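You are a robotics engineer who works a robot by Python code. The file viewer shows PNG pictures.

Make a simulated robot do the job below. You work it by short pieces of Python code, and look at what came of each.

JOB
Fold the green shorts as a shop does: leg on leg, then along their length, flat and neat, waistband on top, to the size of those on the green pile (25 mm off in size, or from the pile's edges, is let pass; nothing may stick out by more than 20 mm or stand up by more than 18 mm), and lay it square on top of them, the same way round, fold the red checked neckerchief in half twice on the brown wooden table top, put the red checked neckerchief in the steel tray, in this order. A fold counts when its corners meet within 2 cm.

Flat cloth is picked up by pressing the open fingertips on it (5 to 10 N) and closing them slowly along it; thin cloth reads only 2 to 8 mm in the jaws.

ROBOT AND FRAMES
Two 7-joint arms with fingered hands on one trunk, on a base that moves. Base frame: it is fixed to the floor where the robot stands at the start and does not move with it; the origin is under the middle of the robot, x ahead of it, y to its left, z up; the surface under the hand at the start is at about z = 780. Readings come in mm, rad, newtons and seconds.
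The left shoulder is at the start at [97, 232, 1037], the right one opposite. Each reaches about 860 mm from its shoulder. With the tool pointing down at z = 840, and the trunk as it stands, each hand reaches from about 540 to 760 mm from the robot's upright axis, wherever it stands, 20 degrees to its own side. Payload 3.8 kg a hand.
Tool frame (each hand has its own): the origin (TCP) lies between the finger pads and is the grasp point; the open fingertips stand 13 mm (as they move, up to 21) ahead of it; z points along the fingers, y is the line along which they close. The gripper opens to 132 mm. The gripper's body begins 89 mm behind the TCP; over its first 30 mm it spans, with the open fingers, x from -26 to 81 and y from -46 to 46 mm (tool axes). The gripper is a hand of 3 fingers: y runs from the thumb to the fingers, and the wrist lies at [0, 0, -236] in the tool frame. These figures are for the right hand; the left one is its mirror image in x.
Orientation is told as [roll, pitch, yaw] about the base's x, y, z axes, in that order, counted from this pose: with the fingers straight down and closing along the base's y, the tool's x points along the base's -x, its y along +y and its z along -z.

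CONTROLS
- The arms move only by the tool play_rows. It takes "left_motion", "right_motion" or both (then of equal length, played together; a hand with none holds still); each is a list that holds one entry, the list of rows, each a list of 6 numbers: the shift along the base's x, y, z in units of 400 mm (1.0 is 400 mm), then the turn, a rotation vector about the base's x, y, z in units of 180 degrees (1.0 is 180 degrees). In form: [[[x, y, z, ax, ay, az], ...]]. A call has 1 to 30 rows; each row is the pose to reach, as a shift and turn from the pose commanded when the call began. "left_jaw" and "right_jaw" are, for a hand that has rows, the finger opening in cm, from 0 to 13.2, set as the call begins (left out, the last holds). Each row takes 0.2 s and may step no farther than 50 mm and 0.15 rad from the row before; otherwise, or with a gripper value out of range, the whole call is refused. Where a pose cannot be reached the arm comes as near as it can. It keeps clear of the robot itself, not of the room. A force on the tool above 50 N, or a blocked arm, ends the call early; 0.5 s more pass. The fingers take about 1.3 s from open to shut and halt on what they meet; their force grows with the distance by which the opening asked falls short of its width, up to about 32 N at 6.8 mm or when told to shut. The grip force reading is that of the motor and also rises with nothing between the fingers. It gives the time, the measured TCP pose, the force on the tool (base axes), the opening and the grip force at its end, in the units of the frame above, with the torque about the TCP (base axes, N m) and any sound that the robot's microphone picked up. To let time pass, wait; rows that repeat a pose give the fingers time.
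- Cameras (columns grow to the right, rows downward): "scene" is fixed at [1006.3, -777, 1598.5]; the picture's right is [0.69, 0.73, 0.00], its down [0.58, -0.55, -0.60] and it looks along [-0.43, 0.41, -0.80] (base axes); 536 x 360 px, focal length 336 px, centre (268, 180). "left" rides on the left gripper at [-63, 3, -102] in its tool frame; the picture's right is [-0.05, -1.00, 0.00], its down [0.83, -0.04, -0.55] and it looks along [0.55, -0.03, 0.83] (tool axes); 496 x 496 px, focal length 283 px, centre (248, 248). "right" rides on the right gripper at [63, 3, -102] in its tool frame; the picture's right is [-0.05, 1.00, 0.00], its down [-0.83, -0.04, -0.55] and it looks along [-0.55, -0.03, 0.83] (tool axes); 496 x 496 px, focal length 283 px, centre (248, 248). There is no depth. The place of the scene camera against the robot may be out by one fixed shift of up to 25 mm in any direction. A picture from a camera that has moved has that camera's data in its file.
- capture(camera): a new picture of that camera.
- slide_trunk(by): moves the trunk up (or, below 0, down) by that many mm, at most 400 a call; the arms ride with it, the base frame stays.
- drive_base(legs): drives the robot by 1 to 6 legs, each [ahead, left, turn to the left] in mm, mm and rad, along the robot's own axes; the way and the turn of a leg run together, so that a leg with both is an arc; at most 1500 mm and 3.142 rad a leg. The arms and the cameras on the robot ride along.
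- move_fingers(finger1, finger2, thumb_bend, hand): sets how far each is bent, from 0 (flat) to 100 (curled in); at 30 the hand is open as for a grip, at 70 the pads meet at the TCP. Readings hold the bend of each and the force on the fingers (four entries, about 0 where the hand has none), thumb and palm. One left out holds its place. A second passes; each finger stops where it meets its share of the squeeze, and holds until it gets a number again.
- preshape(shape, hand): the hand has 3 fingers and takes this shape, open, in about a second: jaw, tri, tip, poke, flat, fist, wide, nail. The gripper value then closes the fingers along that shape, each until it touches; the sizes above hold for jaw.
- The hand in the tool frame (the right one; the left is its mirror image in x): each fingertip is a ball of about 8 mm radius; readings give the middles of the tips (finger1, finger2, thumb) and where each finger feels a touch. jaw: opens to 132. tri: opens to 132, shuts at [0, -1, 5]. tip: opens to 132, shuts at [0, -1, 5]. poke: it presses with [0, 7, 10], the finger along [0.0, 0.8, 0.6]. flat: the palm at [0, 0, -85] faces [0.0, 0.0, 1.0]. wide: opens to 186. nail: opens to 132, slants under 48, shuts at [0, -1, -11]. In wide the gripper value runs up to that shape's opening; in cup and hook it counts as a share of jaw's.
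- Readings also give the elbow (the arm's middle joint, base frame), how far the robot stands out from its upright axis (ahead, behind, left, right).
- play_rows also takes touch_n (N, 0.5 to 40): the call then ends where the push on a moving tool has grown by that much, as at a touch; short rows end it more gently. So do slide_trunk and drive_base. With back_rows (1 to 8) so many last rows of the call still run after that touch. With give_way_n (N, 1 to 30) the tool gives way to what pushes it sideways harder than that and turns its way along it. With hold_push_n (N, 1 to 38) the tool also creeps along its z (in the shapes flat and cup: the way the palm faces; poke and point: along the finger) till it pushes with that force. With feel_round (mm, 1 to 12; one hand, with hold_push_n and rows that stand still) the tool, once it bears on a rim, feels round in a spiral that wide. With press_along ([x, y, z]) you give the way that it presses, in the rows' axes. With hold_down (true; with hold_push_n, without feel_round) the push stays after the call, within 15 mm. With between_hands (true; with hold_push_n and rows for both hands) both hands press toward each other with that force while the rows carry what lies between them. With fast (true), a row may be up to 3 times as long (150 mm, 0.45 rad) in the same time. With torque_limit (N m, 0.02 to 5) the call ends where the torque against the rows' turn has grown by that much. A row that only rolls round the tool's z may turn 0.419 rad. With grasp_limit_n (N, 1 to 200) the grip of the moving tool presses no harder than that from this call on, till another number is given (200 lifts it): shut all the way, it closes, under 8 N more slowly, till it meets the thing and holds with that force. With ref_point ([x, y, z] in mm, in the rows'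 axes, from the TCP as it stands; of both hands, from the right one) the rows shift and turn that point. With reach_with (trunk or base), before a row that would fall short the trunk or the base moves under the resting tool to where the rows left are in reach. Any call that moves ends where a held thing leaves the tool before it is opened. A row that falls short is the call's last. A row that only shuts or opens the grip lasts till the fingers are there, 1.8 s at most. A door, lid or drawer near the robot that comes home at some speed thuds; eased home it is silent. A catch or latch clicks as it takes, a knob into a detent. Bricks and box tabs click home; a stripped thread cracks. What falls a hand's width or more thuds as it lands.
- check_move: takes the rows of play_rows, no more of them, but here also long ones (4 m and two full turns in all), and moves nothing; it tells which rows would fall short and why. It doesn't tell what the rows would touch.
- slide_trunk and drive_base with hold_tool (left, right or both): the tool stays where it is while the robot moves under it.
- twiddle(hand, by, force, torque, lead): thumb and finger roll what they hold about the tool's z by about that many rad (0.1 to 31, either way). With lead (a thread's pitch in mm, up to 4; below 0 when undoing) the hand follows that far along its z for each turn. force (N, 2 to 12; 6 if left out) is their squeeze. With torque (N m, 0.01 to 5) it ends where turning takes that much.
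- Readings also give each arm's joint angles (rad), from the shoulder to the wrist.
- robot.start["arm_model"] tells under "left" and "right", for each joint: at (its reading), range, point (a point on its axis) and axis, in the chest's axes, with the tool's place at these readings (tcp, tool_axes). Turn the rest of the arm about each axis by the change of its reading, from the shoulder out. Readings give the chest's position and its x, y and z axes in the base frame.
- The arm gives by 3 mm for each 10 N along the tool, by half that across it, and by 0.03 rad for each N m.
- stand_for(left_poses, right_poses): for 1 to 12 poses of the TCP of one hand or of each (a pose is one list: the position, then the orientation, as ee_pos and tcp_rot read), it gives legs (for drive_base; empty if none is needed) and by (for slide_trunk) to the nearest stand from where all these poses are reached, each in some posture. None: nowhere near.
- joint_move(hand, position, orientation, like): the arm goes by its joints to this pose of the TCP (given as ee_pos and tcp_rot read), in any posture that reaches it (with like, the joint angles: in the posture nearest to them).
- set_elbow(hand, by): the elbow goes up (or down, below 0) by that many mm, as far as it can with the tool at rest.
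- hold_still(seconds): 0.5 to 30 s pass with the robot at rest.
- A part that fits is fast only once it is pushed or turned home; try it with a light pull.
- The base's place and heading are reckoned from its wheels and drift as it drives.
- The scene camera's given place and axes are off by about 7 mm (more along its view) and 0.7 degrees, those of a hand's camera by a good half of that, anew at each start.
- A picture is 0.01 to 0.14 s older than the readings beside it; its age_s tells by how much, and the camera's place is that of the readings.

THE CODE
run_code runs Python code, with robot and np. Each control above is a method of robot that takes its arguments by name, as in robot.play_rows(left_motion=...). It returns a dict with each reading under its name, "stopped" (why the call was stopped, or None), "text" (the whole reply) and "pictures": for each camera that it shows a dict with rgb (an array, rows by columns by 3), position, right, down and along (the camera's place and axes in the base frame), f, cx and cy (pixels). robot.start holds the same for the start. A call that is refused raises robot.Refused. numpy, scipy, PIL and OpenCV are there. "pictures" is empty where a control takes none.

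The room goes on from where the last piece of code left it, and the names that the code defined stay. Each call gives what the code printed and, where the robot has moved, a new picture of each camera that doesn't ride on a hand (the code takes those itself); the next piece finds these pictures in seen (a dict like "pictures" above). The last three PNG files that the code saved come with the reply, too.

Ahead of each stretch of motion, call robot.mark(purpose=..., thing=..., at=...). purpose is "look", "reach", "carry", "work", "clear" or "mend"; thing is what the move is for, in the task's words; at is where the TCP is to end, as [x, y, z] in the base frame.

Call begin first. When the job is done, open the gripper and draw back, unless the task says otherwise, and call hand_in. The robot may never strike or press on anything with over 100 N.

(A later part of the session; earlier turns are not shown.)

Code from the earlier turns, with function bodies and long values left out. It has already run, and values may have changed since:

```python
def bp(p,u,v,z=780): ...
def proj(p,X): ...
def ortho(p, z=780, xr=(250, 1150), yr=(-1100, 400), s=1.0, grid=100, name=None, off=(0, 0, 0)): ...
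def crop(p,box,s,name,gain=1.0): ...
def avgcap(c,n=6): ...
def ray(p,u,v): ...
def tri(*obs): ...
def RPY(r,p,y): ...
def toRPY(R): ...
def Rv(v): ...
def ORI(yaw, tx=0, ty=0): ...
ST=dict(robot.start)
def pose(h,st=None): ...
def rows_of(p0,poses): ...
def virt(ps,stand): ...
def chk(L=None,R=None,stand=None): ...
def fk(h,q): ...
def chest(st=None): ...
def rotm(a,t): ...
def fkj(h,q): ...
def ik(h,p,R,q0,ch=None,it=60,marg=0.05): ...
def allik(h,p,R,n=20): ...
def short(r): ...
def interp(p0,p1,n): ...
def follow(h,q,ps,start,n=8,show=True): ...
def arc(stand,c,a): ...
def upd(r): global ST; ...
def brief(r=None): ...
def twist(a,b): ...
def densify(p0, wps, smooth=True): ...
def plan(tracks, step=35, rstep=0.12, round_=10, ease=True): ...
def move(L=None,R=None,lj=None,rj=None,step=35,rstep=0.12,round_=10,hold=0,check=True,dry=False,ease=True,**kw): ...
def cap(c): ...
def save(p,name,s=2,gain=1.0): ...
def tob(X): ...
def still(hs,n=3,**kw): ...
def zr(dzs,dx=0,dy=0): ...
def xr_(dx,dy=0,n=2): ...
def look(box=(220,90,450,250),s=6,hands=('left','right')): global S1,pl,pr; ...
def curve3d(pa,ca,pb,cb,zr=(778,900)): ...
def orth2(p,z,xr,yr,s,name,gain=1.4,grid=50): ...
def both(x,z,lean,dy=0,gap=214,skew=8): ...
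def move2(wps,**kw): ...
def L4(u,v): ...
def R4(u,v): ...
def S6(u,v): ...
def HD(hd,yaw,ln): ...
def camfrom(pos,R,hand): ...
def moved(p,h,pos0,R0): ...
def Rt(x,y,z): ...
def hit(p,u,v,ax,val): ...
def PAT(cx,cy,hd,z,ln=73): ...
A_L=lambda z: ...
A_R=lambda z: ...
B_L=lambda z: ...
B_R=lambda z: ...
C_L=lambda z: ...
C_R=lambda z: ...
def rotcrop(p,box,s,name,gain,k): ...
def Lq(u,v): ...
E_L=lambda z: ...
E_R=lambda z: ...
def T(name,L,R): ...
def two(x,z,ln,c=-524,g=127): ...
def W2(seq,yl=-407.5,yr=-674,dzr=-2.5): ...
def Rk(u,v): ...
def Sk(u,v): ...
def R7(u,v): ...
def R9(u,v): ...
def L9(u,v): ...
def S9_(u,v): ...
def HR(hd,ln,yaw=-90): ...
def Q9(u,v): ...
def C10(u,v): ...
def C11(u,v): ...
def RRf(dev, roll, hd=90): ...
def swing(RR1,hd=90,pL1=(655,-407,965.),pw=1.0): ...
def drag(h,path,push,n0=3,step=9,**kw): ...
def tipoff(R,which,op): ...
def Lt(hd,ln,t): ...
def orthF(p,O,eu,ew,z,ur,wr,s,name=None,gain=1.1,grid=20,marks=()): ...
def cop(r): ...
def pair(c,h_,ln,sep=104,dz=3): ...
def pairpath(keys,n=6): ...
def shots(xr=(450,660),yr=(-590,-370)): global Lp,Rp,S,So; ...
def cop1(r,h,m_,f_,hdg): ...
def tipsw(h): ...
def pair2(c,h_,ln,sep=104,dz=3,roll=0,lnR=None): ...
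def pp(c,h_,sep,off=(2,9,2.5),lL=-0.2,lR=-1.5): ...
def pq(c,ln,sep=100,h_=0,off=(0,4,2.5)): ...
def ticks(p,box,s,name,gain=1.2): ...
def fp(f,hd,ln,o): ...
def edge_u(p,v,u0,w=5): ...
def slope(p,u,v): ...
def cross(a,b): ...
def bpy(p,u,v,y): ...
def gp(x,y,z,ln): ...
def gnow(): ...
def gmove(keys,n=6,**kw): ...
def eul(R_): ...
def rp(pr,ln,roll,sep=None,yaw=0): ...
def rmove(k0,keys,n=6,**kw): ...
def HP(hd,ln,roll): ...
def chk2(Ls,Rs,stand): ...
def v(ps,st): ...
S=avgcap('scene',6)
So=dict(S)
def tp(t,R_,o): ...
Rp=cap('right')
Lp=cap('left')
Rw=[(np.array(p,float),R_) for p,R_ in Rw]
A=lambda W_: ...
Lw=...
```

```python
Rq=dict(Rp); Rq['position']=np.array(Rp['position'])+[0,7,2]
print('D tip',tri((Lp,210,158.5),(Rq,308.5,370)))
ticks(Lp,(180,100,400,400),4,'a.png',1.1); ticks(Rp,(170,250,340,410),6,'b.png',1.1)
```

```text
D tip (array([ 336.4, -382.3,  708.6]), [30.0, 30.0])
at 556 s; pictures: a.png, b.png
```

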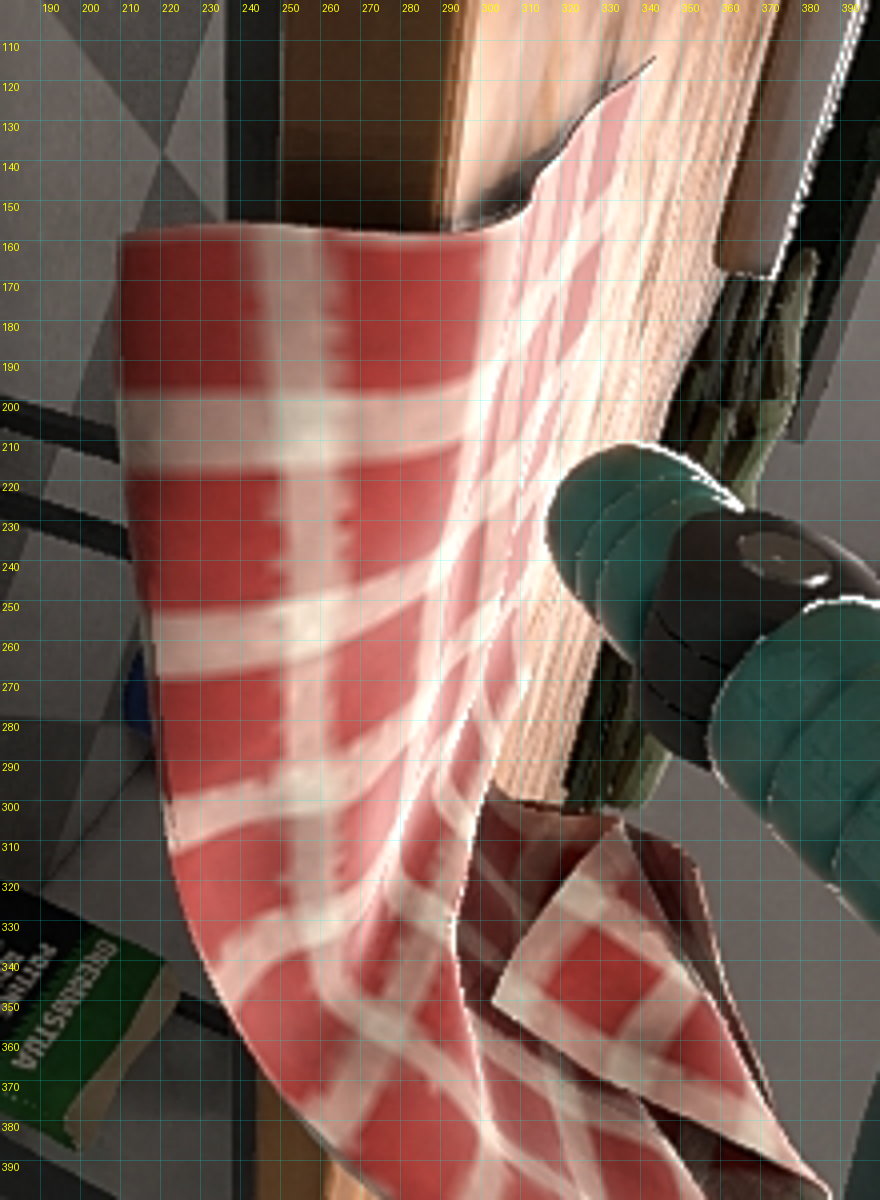

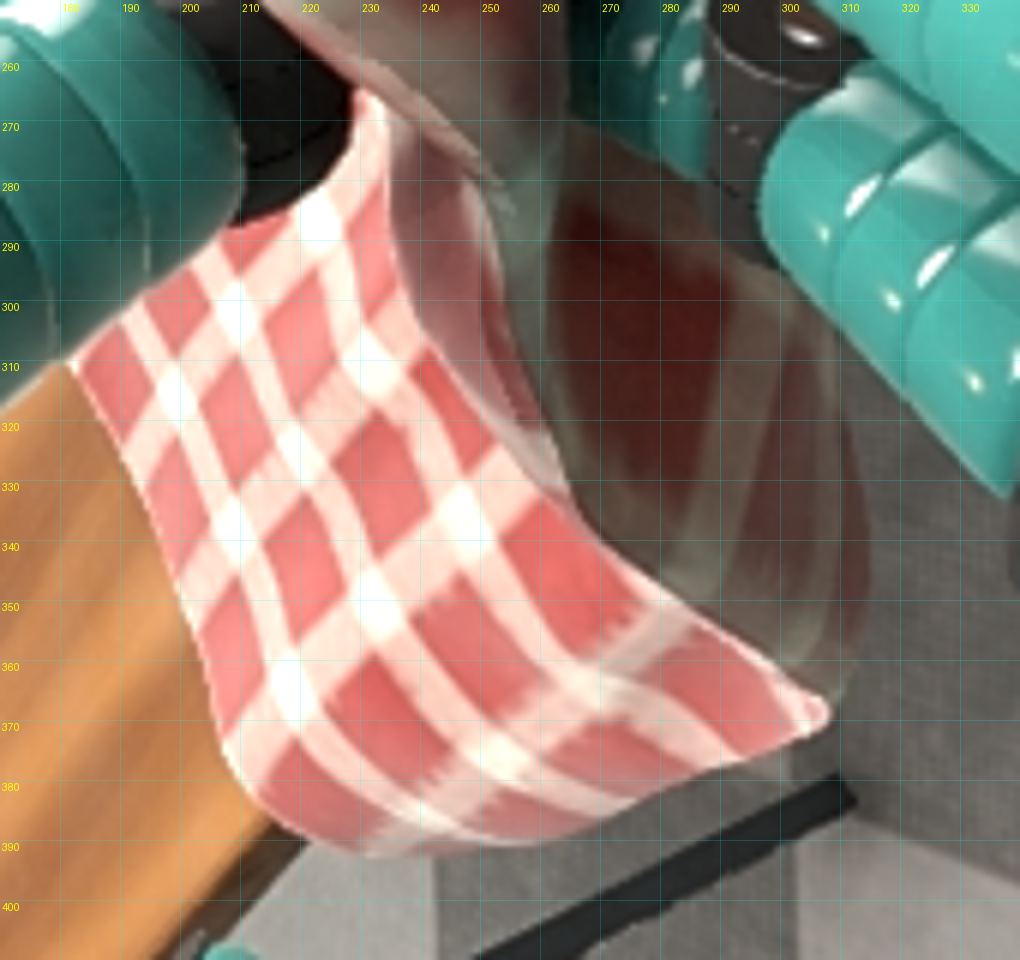

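```python
def atx(p,u,v,x):
    o,d=ray(p,u,v); return (o+d*(x-o[0])/d[0]).round(1)
for x in (322,328,334,340):
    print(x,[atx(Lp,*q,x).tolist() for q in [(210,158.5),(210,207),(218,260),(222,306),(253,156),(256,208),(257,258)]])
for X in [(332,-360,743),(328,-360,743),(322,-360,745)]: print(X,proj(Lp,X)[0].round(1),proj(Rq,X)[0].round(1))
print('table edge bottom/top at v=130',atx(Lp,250,130,346),atx(Lp,290,130,346))
```

```text
322 [[322.0, -352.7, 747.3], [322.0, -378.4, 745.9], [322.0, -412.4, 749.5], [322.0, -451.0, 751.1], [322.0, -347.7, 769.2], [322.0, -372.1, 771.9], [322.0, -401.6, 774.1]]
328 [[328.0, -355.1, 743.4], [328.0, -382.2, 741.9], [328.0, -418.1, 745.7], [328.0, -458.8, 747.4], [328.0, -349.9, 766.5], [328.0, -375.6, 769.4], [328.0, -406.8, 771.6]]
334 [[334.0, -357.6, 739.5], [334.0, -386.1, 737.9], [334.0, -423.8, 741.8], [334.0, -466.6, 743.7], [334.0, -352.1, 763.8], [334.0, -379.1, 766.8], [334.0, -411.9, 769.1]]
340 [[340.0, -360.0, 735.6], [340.0, -389.9, 733.9], [340.0, -429.5, 738.0], [340.0, -474.4, 740.0], [340.0, -354.3, 761.1], [340.0, -382.6, 764.2], [340.0, -417.0, 766.7]]
(332, -360, 743) [214.  165.6] [251.2 388. ]
(328, -360, 743) [209.8 168. ] [252.9 391.7]
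(322, -360, 745) [206.6 172.7] [254.1 397.8]
table edge bottom/top at v=130 [ 346.  -343.8  756.1] [ 346.  -341.   776.8]
at 556 s; pictures: none, as the robot has not moved
```

```python
for a,b in [((257,258),(252,376)),((255,295),(268,362)),((256,208),(238,386)),((218,260),(272,384)),((222,306),(291,376)),((210,207),(255,390)),((210,158.5),(238,392))]:
    print(a,b,tri((Lp,*a),(Rq,*b)))
# epipolar curve of the D tip in the right picture
for x in (305,310,315,320,325,330,335): print(x,atx(Lp,210,158.5,x),proj(Rq,atx(Lp,210,158.5,x))[0].round(1),proj(Rq,atx(Lp,210,207,x))[0].round(1),proj(Rq,atx(Lp,218,260,x))[0].round(1))
print(Lp['position'])
```

```text
(257, 258) (252, 376) (array([ 331.8, -408.8,  771.3]), [1.4, 1.4])
(255, 295) (268, 362) (array([ 331.1, -438. ,  771.8]), [1.4, 1.4])
(256, 208) (238, 386) (array([ 334.6, -378.2,  768.2]), [1.8, 1.8])
(218, 260) (272, 384) (array([ 318.5, -407.5,  753.2]), [1.5, 1.5])
(222, 306) (291, 376) (array([ 313.4, -438.8,  757.2]), [0.8, 0.8])
(210, 207) (255, 390) (array([ 323.7, -376.6,  748.7]), [3.7, 3.7])
(210, 158.5) (238, 392) (array([ 331.4, -352.3,  748.8]), [6.9, 6.9])
305 [ 305.  -345.8  758.5] [245.5 424.4] [256.7 416.2] [269.3 406.2]
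310 [ 310.  -347.8  755.2] [246.7 417.4] [258.3 408.6] [271.6 397.7]
315 [ 315.  -349.8  751.9] [247.8 410.6] [259.9 401.1] [273.9 389.2]
320 [ 320.  -351.9  748.6] [248.9 403.9] [261.5 393.9] [276.2 380.8]
325 [ 325.  -353.9  745.4] [249.9 397.5] [263.  386.7] [278.3 372.7]
330 [ 330.  -356.   742.1] [250.9 391.1] [264.6 379.7] [280.6 364.5]
335 [ 335.  -358.   738.8] [251.9 384.9] [266.  372.9] [282.7 356.6]
[ 211.6 -307.7  819.5]
at 556 s; pictures: none, as the robot has not moved
```

```python
F=[(305,-383,731),(322,-386,730),(334,-386,732),(334,-386,741),(329,-386,749),(324,-386,758),(321,-386,766),(321,-386,772)]
Lw=[fp(f,-2,66,62) for f in F]
robot.mark(purpose='reach',thing='red checked neckerchief',at=Lw[-1][0].round().tolist())
r=move(L=Lw,step=9,round_=3)
shots(xr=(280,620),yr=(-720,-280))
print(tipsw('left'))
```

```text
stopped: None | t 558.9 []
left [332.2, -386.2, 809.4] [-65.8  -0.1  88. ] F [-0.1, 0.3, 0.2] open 61.4 gf 0.0 ff [0.0, 0.0, 0.0, 0.1, 0.0, 0.0] q [ 2.25  0.65 -2.    2.29 -2.78  1.72  2.33]
right [348.4, -577.9, 866.2] [-53.8  23.1 111.3] F [0.5, -0.4, 0.0] open 0.0 gf 14.9 ff [0.0, 0.0, 0.1, 0.0, 0.0, 0.1] q [ 2.46  1.27 -2.1   2.51 -2.71  1.29  1.57]
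base [-192.1, -429.3, 0.025] chest [-138.5, -427.7, 1026.6]
[[ 320.9 -373.4  772.3]
 [ 321.  -397.5  772.3]
 [ 352.5 -387.4  844.2]]
at 559 s; pictures: scene, r.png, l.png
```

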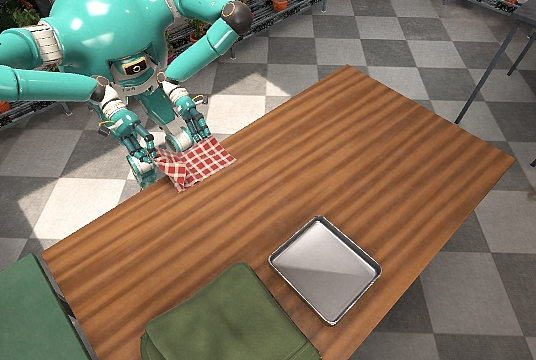

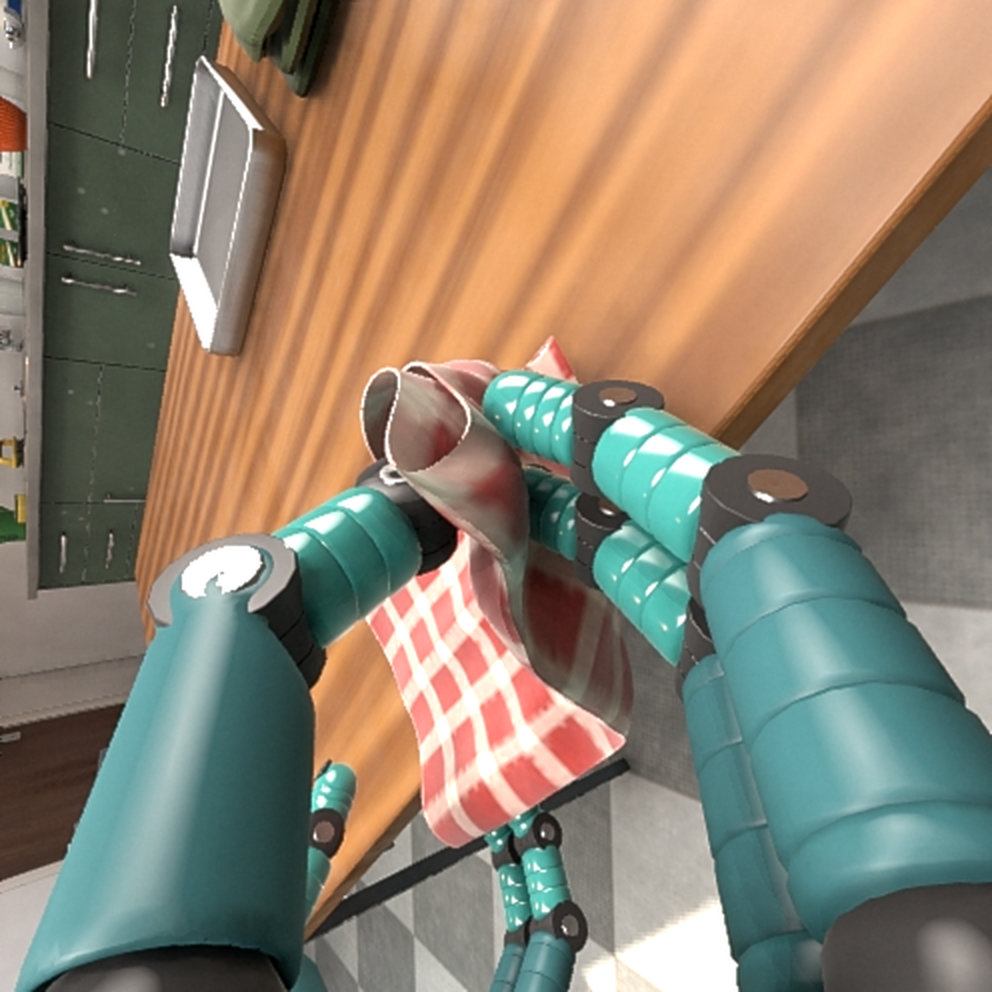

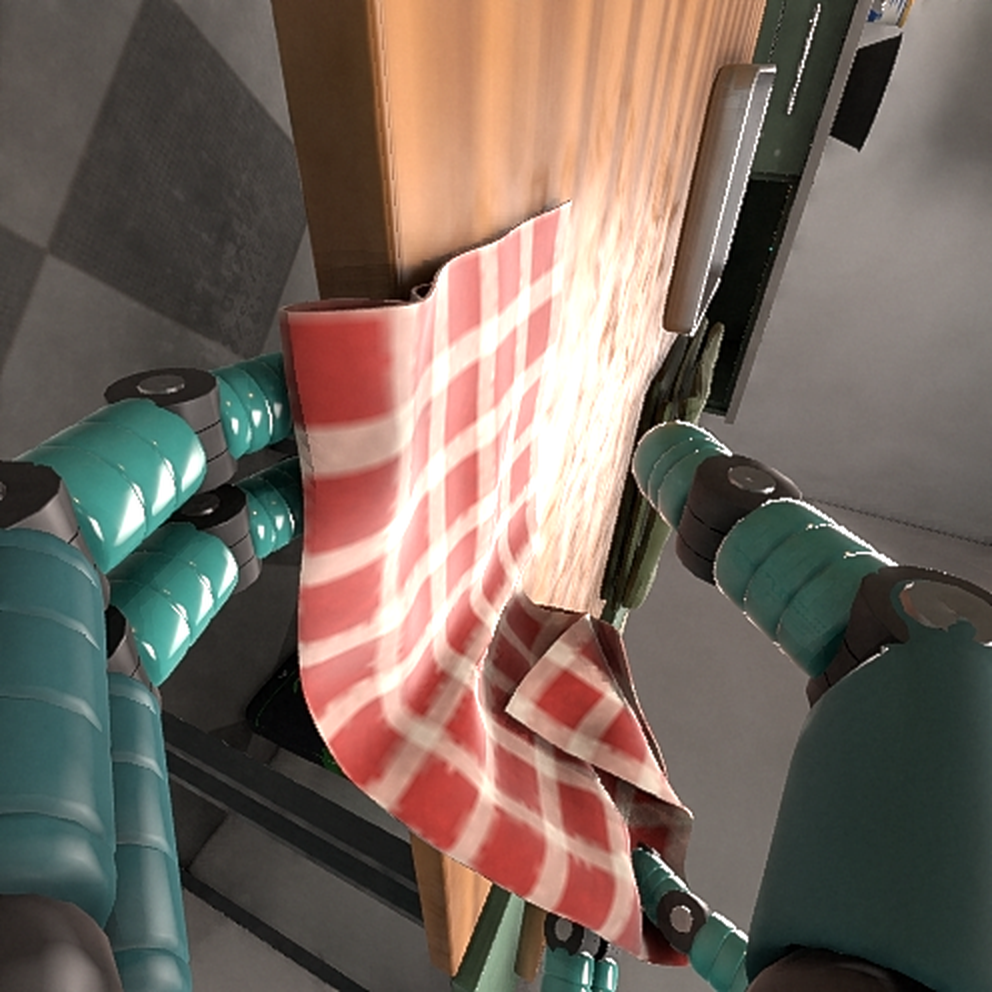

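```python
Rq=dict(Rp); Rq['position']=np.array(Rp['position'])+[0,7,2]
ticks(Lp,(90,90,300,340),4,'a.png',1.1); ticks(Rp,(180,300,330,450),6,'b.png',1.1)
for t in tipsw('left'): print(proj(Lp,t)[0].round(1),proj(Rq,t)[0].round(1))
```

```text
[155.  201.3] [242.  403.4]
[163.3 249. ] [253.7 393.2]
[338.7 236.7] [166.8 390. ]
at 559 s; pictures: a.png, b.png
```

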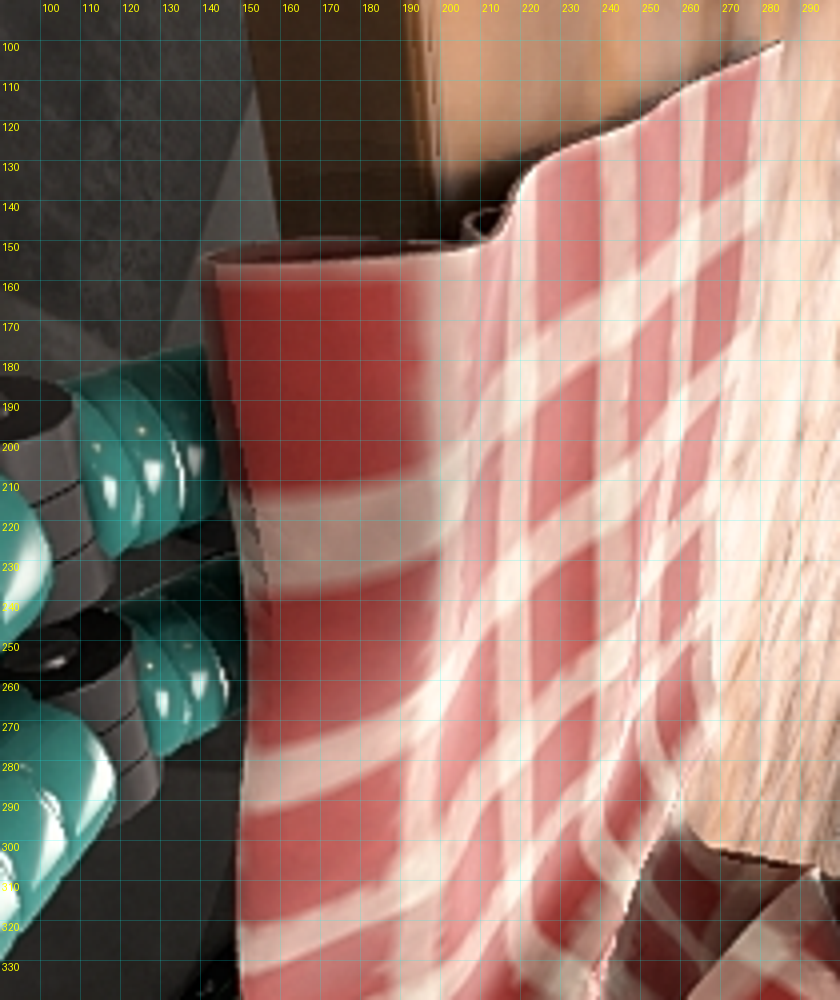

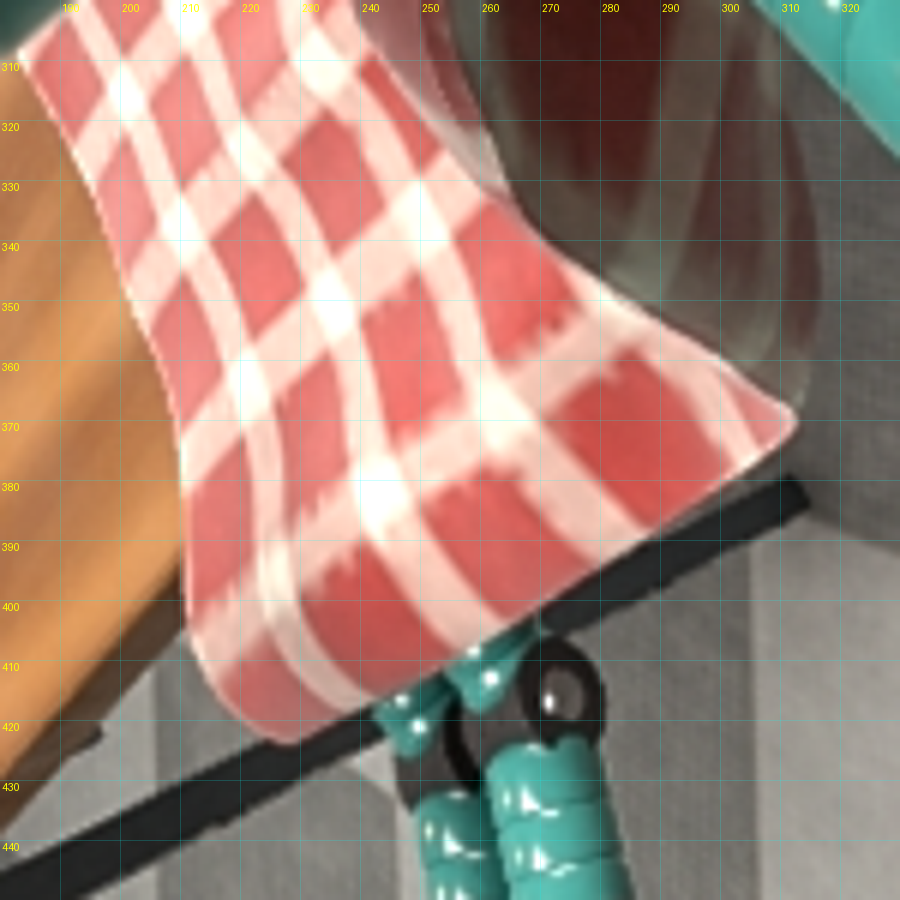

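```python
for a,b in [((142,155),(227,424)),((148,227),(238,418)),((150,285),(260,406)),((149,328),(283,392)),((200,152),(212,405)),((200,218),(225,397)),((196,268),(243,382)),((193,308),(263,368)),((217,183),(221,363)),((217,232),(235,350))]:
    print(a,b,tri((Lp,*a),(Rq,*b)))
```

```text
(142, 155) (227, 424) (array([ 312. , -350.1,  780.8]), [1.7, 1.7])
(148, 227) (238, 418) (array([ 308.8, -375.1,  781.8]), [2.7, 2.7])
(150, 285) (260, 406) (array([ 307. , -405.2,  776.6]), [1.6, 1.6])
(149, 328) (283, 392) (array([ 305.3, -434.7,  771.2]), [1.6, 1.6])
(200, 152) (212, 405) (array([ 332.9, -353.2,  789.8]), [1.9, 1.9])
(200, 218) (225, 397) (array([ 329.8, -380.3,  789.6]), [1.8, 1.8])
(196, 268) (243, 382) (array([ 329.8, -409.5,  785. ]), [1.7, 1.7])
(193, 308) (263, 368) (array([ 328.2, -438.2,  781.4]), [1.4, 1.4])
(217, 183) (221, 363) (array([ 362. , -378.9,  778.8]), [0.9, 0.9])
(217, 232) (235, 350) (array([ 360.6, -408.5,  778.3]), [0.5, 0.5])
at 559 s; pictures: none, as the robot has not moved
```

```python
robot.mark(purpose='reach',thing='red checked neckerchief',at=[330,-386,797])
p0,R_=pose('left'); d=np.array([330,-386,797.])-p0
rows=[[*(d*s/400),0,0,0] for s in (0.25,0.55,0.85,1,1,1)]
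r=upd(robot.play_rows(left_motion=[rows],left_jaw=0,grasp_limit_n=15)); brief(r)
shots(xr=(280,620),yr=(-720,-280))
print(tipsw('left'))
```

```text
stopped: None | t 560.6 []
left [329.4, -386.2, 797.5] [-65.8  -0.1  88. ] F [0.1, 0.0, -0.1] open 16.9 gf 0.0 ff [0.0, 0.0, 0.0, 0.1, 0.0, 0.0] q [ 2.22  0.63 -2.01  2.28 -2.8   1.73  2.34]
right [348.4, -577.9, 866.1] [-53.8  23.1 111.3] F [0.5, -0.3, 0.1] open 0.0 gf 15.0 ff [0.0, 0.1, 0.1, 0.0, 0.0, 0.0] q [ 2.46  1.27 -2.1   2.51 -2.71  1.29  1.57]
base [-192.1, -429.3, 0.025] chest [-138.5, -427.6, 1026.6]
[[ 326.8 -374.3  779.2]
 [ 328.  -398.5  781.7]
 [ 340.  -386.7  812.7]]
at 562 s; pictures: scene, r.png, l.png
```

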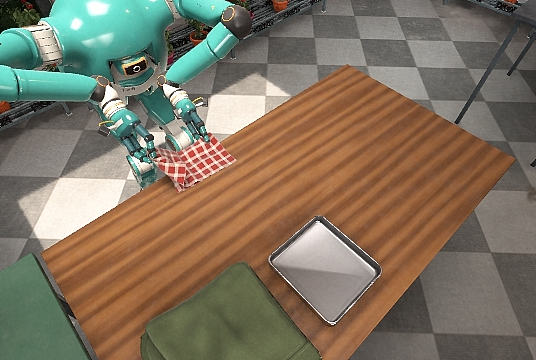

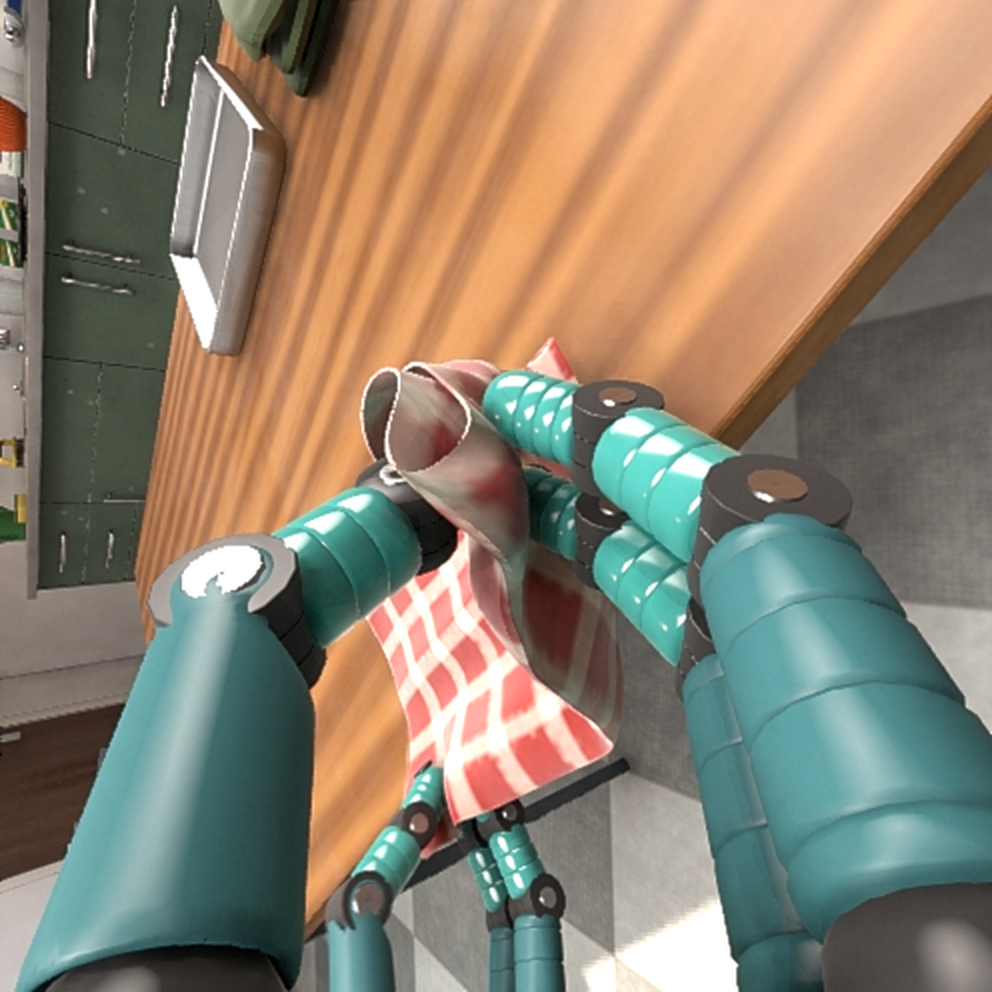

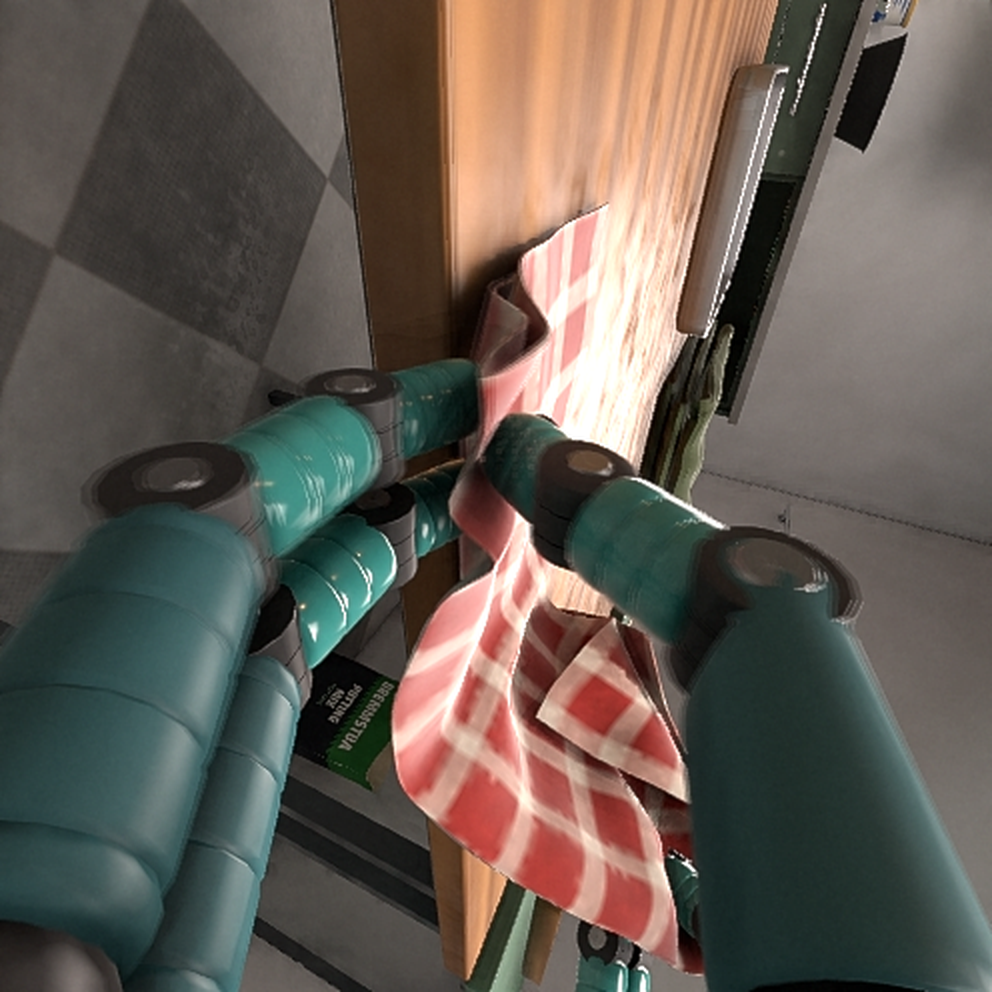

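```python
Lp=avgcap('left',3);Rp=avgcap('right',3)
c=robot.capture(camera='left'); upd(c); brief()
ticks(Lp,(160,100,340,340),5,'a.png',1.2); ticks(Rp,(180,320,330,470),6,'b.png',1.1)
print(ST['left_fingertips'])
```

```text
left [329.4, -386.2, 797.5] [-65.8  -0.1  88. ] F [0.1, 0.0, -0.1] open 16.9 gf 0.0 ff [0.0, 0.0, 0.0, 0.1, 0.0, 0.0] q [ 2.22  0.63 -2.01  2.28 -2.8   1.73  2.34]
right [348.4, -577.9, 866.1] [-53.8  23.1 111.3] F [0.5, -0.3, 0.1] open 0.0 gf 15.0 ff [0.0, 0.1, 0.1, 0.0, 0.0, 0.0] q [ 2.46  1.27 -2.1   2.51 -2.71  1.29  1.57]
base [-192.1, -429.3, 0.025] chest [-138.5, -427.6, 1026.6]
[[-11.8, 17.9, 4.8], [12.4, 14.8, 5.6], [0.1, -18.2, 3.4]]
at 566 s; pictures: a.png, b.png
```

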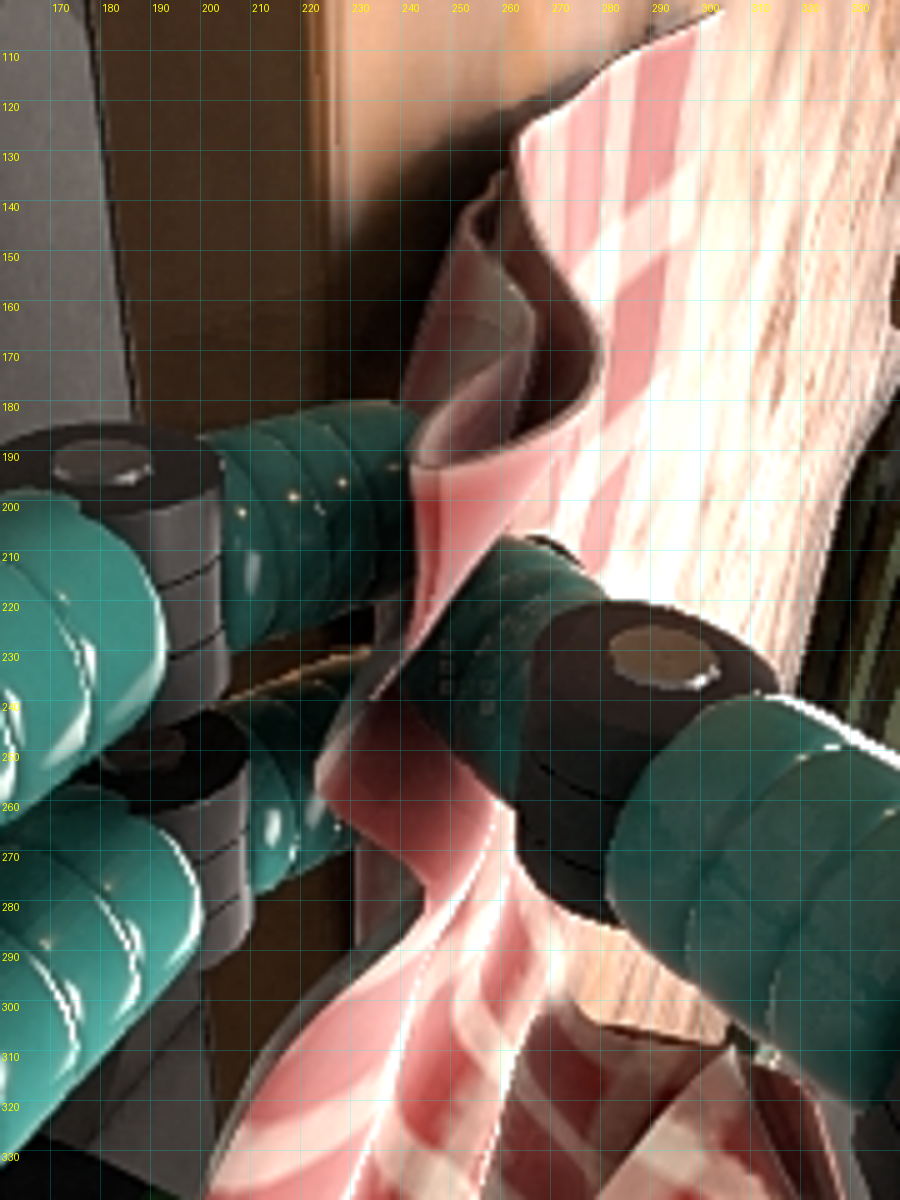

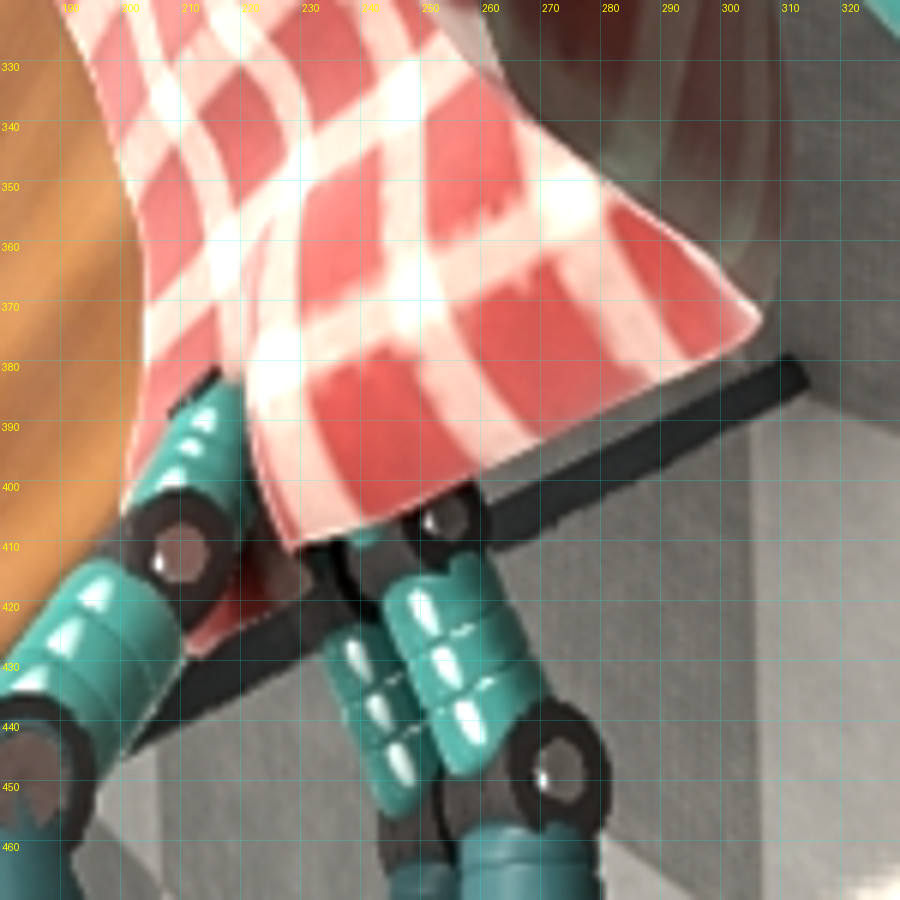

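```python
Lw=A([((340,-386,835),HD(-2,90,62)),((375,-378,890),HD(-1,90,56)),((440,-358,930),HD(0,90,51)),((505,-335,940),HD(0,90,50))])
Rw=A([((352,-580,878),HP(5,57,-20)),((382,-580,905),HP(4,55,-10)),((440,-570,930),HP(3,51,-3)),((505,-553,938),HP(3,50,0))])
robot.mark(purpose='mend',thing='red checked neckerchief',at=[505,-444,939])
r=move(L=Lw,R=Rw,step=18,lj=0,rj=0,grasp_limit_n=15)
shots(xr=(280,620),yr=(-720,-280))
crop(S,(130,90,300,230),6,'s.png',1.1)
```

```text
stopped: None | t 569.7 []
left [505.6, -334.9, 940.1] [-50.1   0.3  90.1] F [0.7, -0.4, 0.1] open 0.0 gf 15.2 ff [0.1, 0.1, 0.0, 0.1, 0.1, 0.0] q [ 2.46  0.96 -1.8   1.73 -2.1   1.06  1.52]
right [505.3, -552.8, 938.5] [-49.9  -0.2  92.9] F [-0.2, 0.0, 0.1] open 0.0 gf 15.7 ff [0.1, 0.0, 0.0, 0.0, 0.0, 0.0] q [ 2.5   1.13 -1.9   1.83 -2.11  0.97  1.49]
base [-192.1, -429.3, 0.025] chest [-138.5, -427.6, 1026.5]
at 571 s; pictures: scene, r.png, l.png, s.png
```

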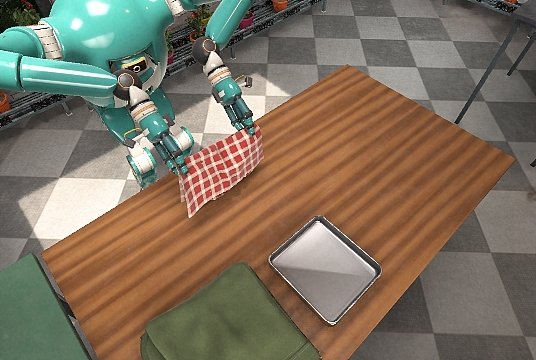

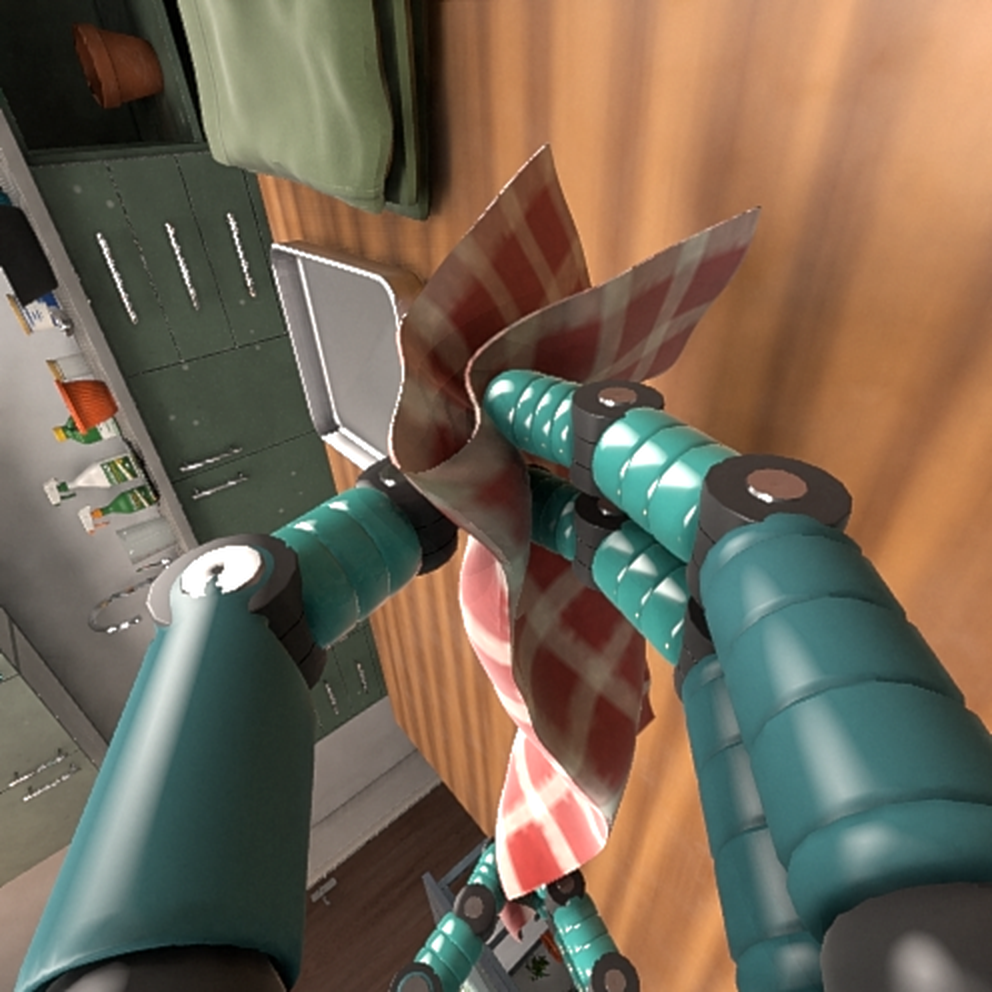

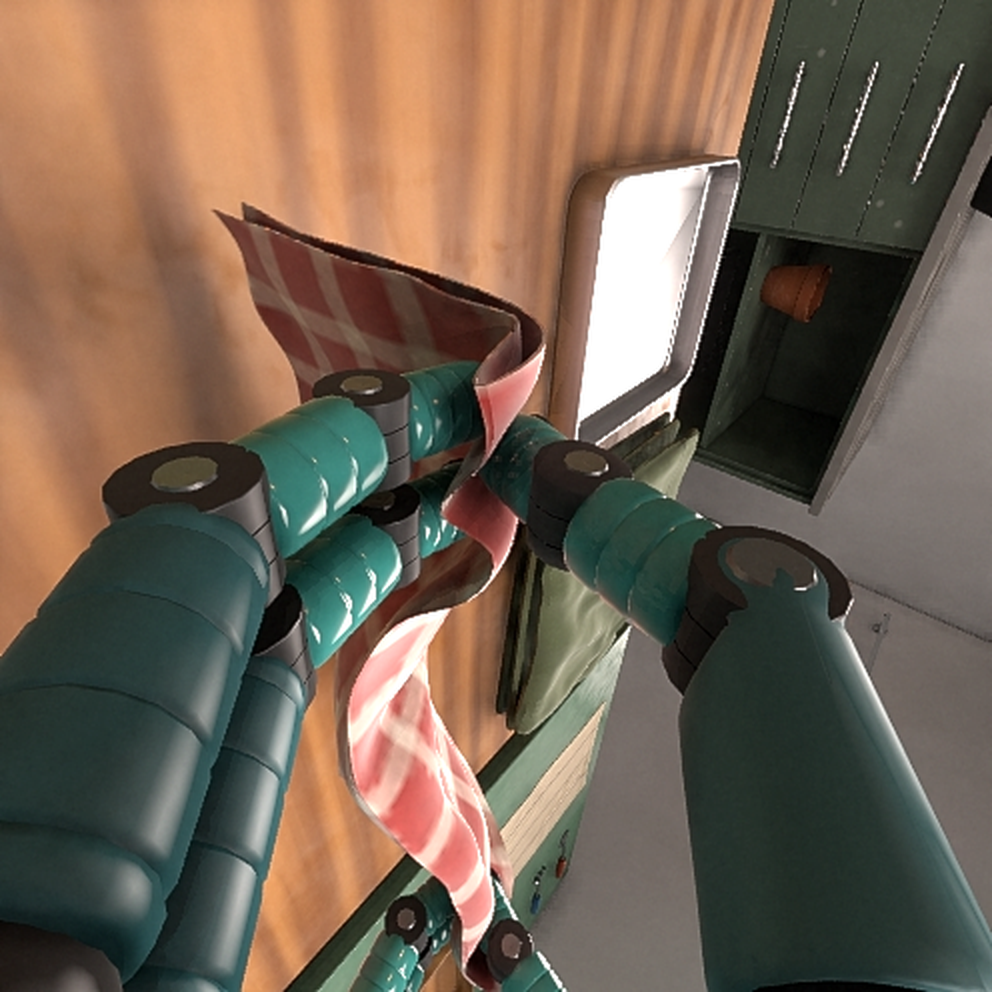

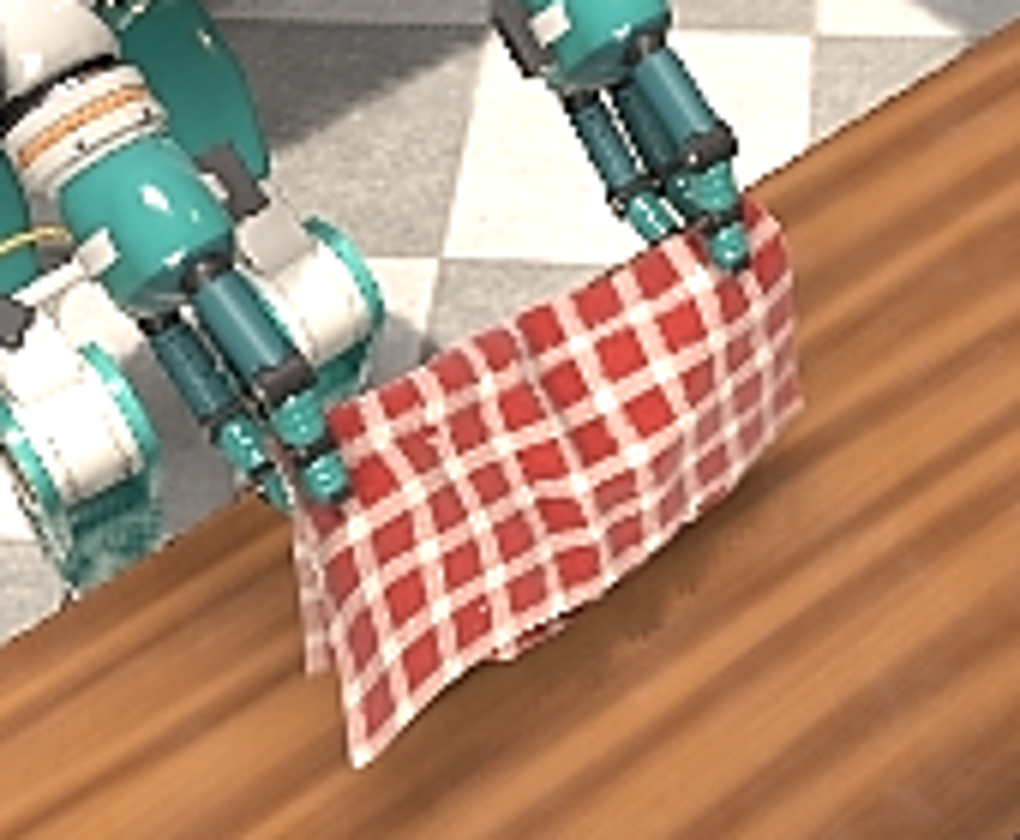

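```python
print('L corner right',tri((Rp,274,72.5),(So,189.7,218.3)))
print('T corner right',tri((Rp,381,103.5),(So,182.5,202.5)))
Lq=dict(Lp); Lq['position']=np.array(Lp['position'])-[0,7,2]
print('left a',tri((Lq,122,101),(So,130+802/6,90+405/6)))
print('left b',tri((Lq,106.5,104.5),(So,130+802/6,90+405/6)))
for h in ('left','right'):
    print(h,proj(So,tipsw(h)[2])[0].round(1))
ticks(Rp,(170,50,400,300),4,'a.png',1.5)
```

```text
L corner right (array([ 573.5, -608.2,  858. ]), [3.7, 3.7])
T corner right (array([ 510.2, -593.2,  841.5]), [0.9, 0.9])
left a (array([ 526.5, -308.5,  812.6]), [3.2, 3.2])
left b (array([ 521.1, -308.1,  806.3]), [0.2, 0.2])
left [254.1 129.3]
right [189.1 171.7]
at 571 s; pictures: a.png
```

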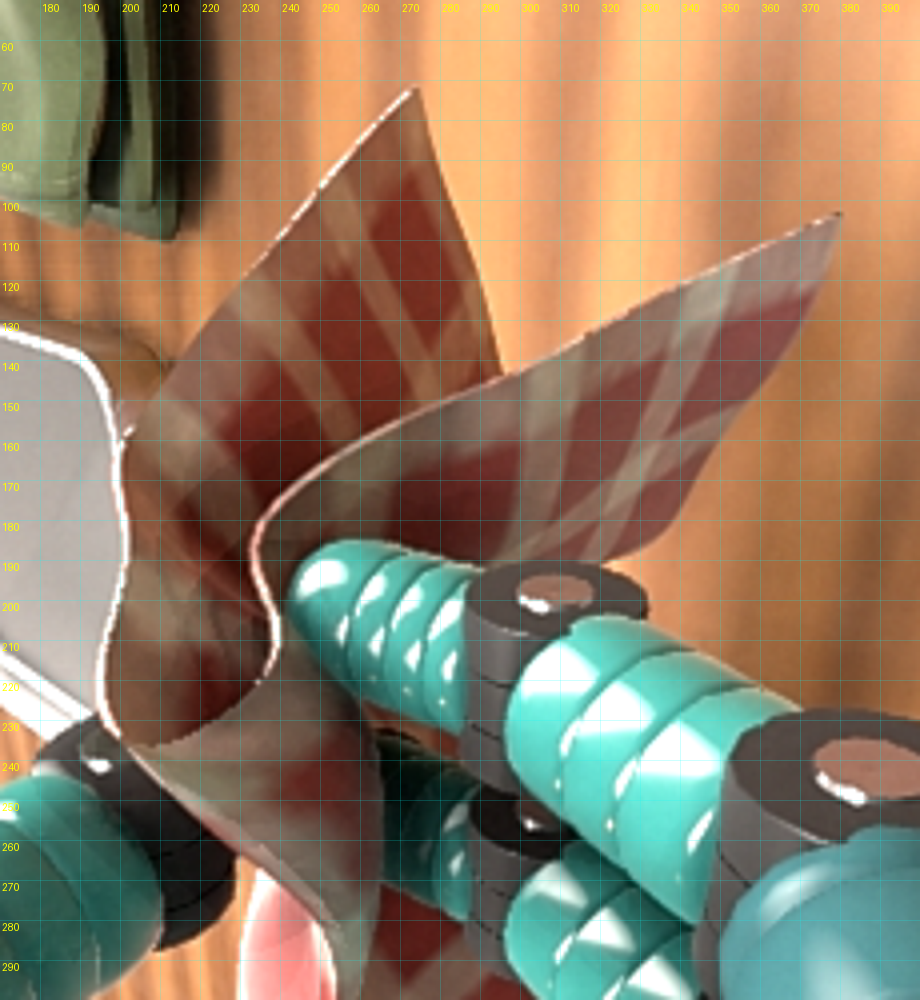

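```python
robot.mark(purpose='mend',thing='red checked neckerchief',at=[505,-571,938])
rows=[[0,-3*k/400,0,0,0,0] for k in range(1,7)]
r=upd(robot.play_rows(right_motion=[rows],right_jaw=0,grasp_limit_n=8)); brief(r)
shots(xr=(280,620),yr=(-720,-280))
crop(S,(130,90,300,230),6,'s.png',1.1)
```

```text
stopped: None | t 572.4 []
left [505.7, -334.8, 940.1] [-50.1   0.3  90.1] F [0.6, -0.5, 0.1] open 0.0 gf 15.3 ff [0.1, 0.0, 0.1, 0.0, 0.0, 0.1] q [ 2.46  0.95 -1.8   1.73 -2.1   1.06  1.53]
right [505.2, -571.4, 938.4] [-49.9  -0.2  92.9] F [-0.1, -0.2, 0.1] open 0.0 gf 7.2 ff [0.0, 0.1, 0.0, 0.0, 0.0, 0.0] q [ 2.51  1.18 -1.92  1.85 -2.12  0.95  1.47]
base [-192.1, -429.3, 0.025] chest [-138.5, -427.6, 1026.7]
at 573 s; pictures: scene, r.png, l.png, s.png
```

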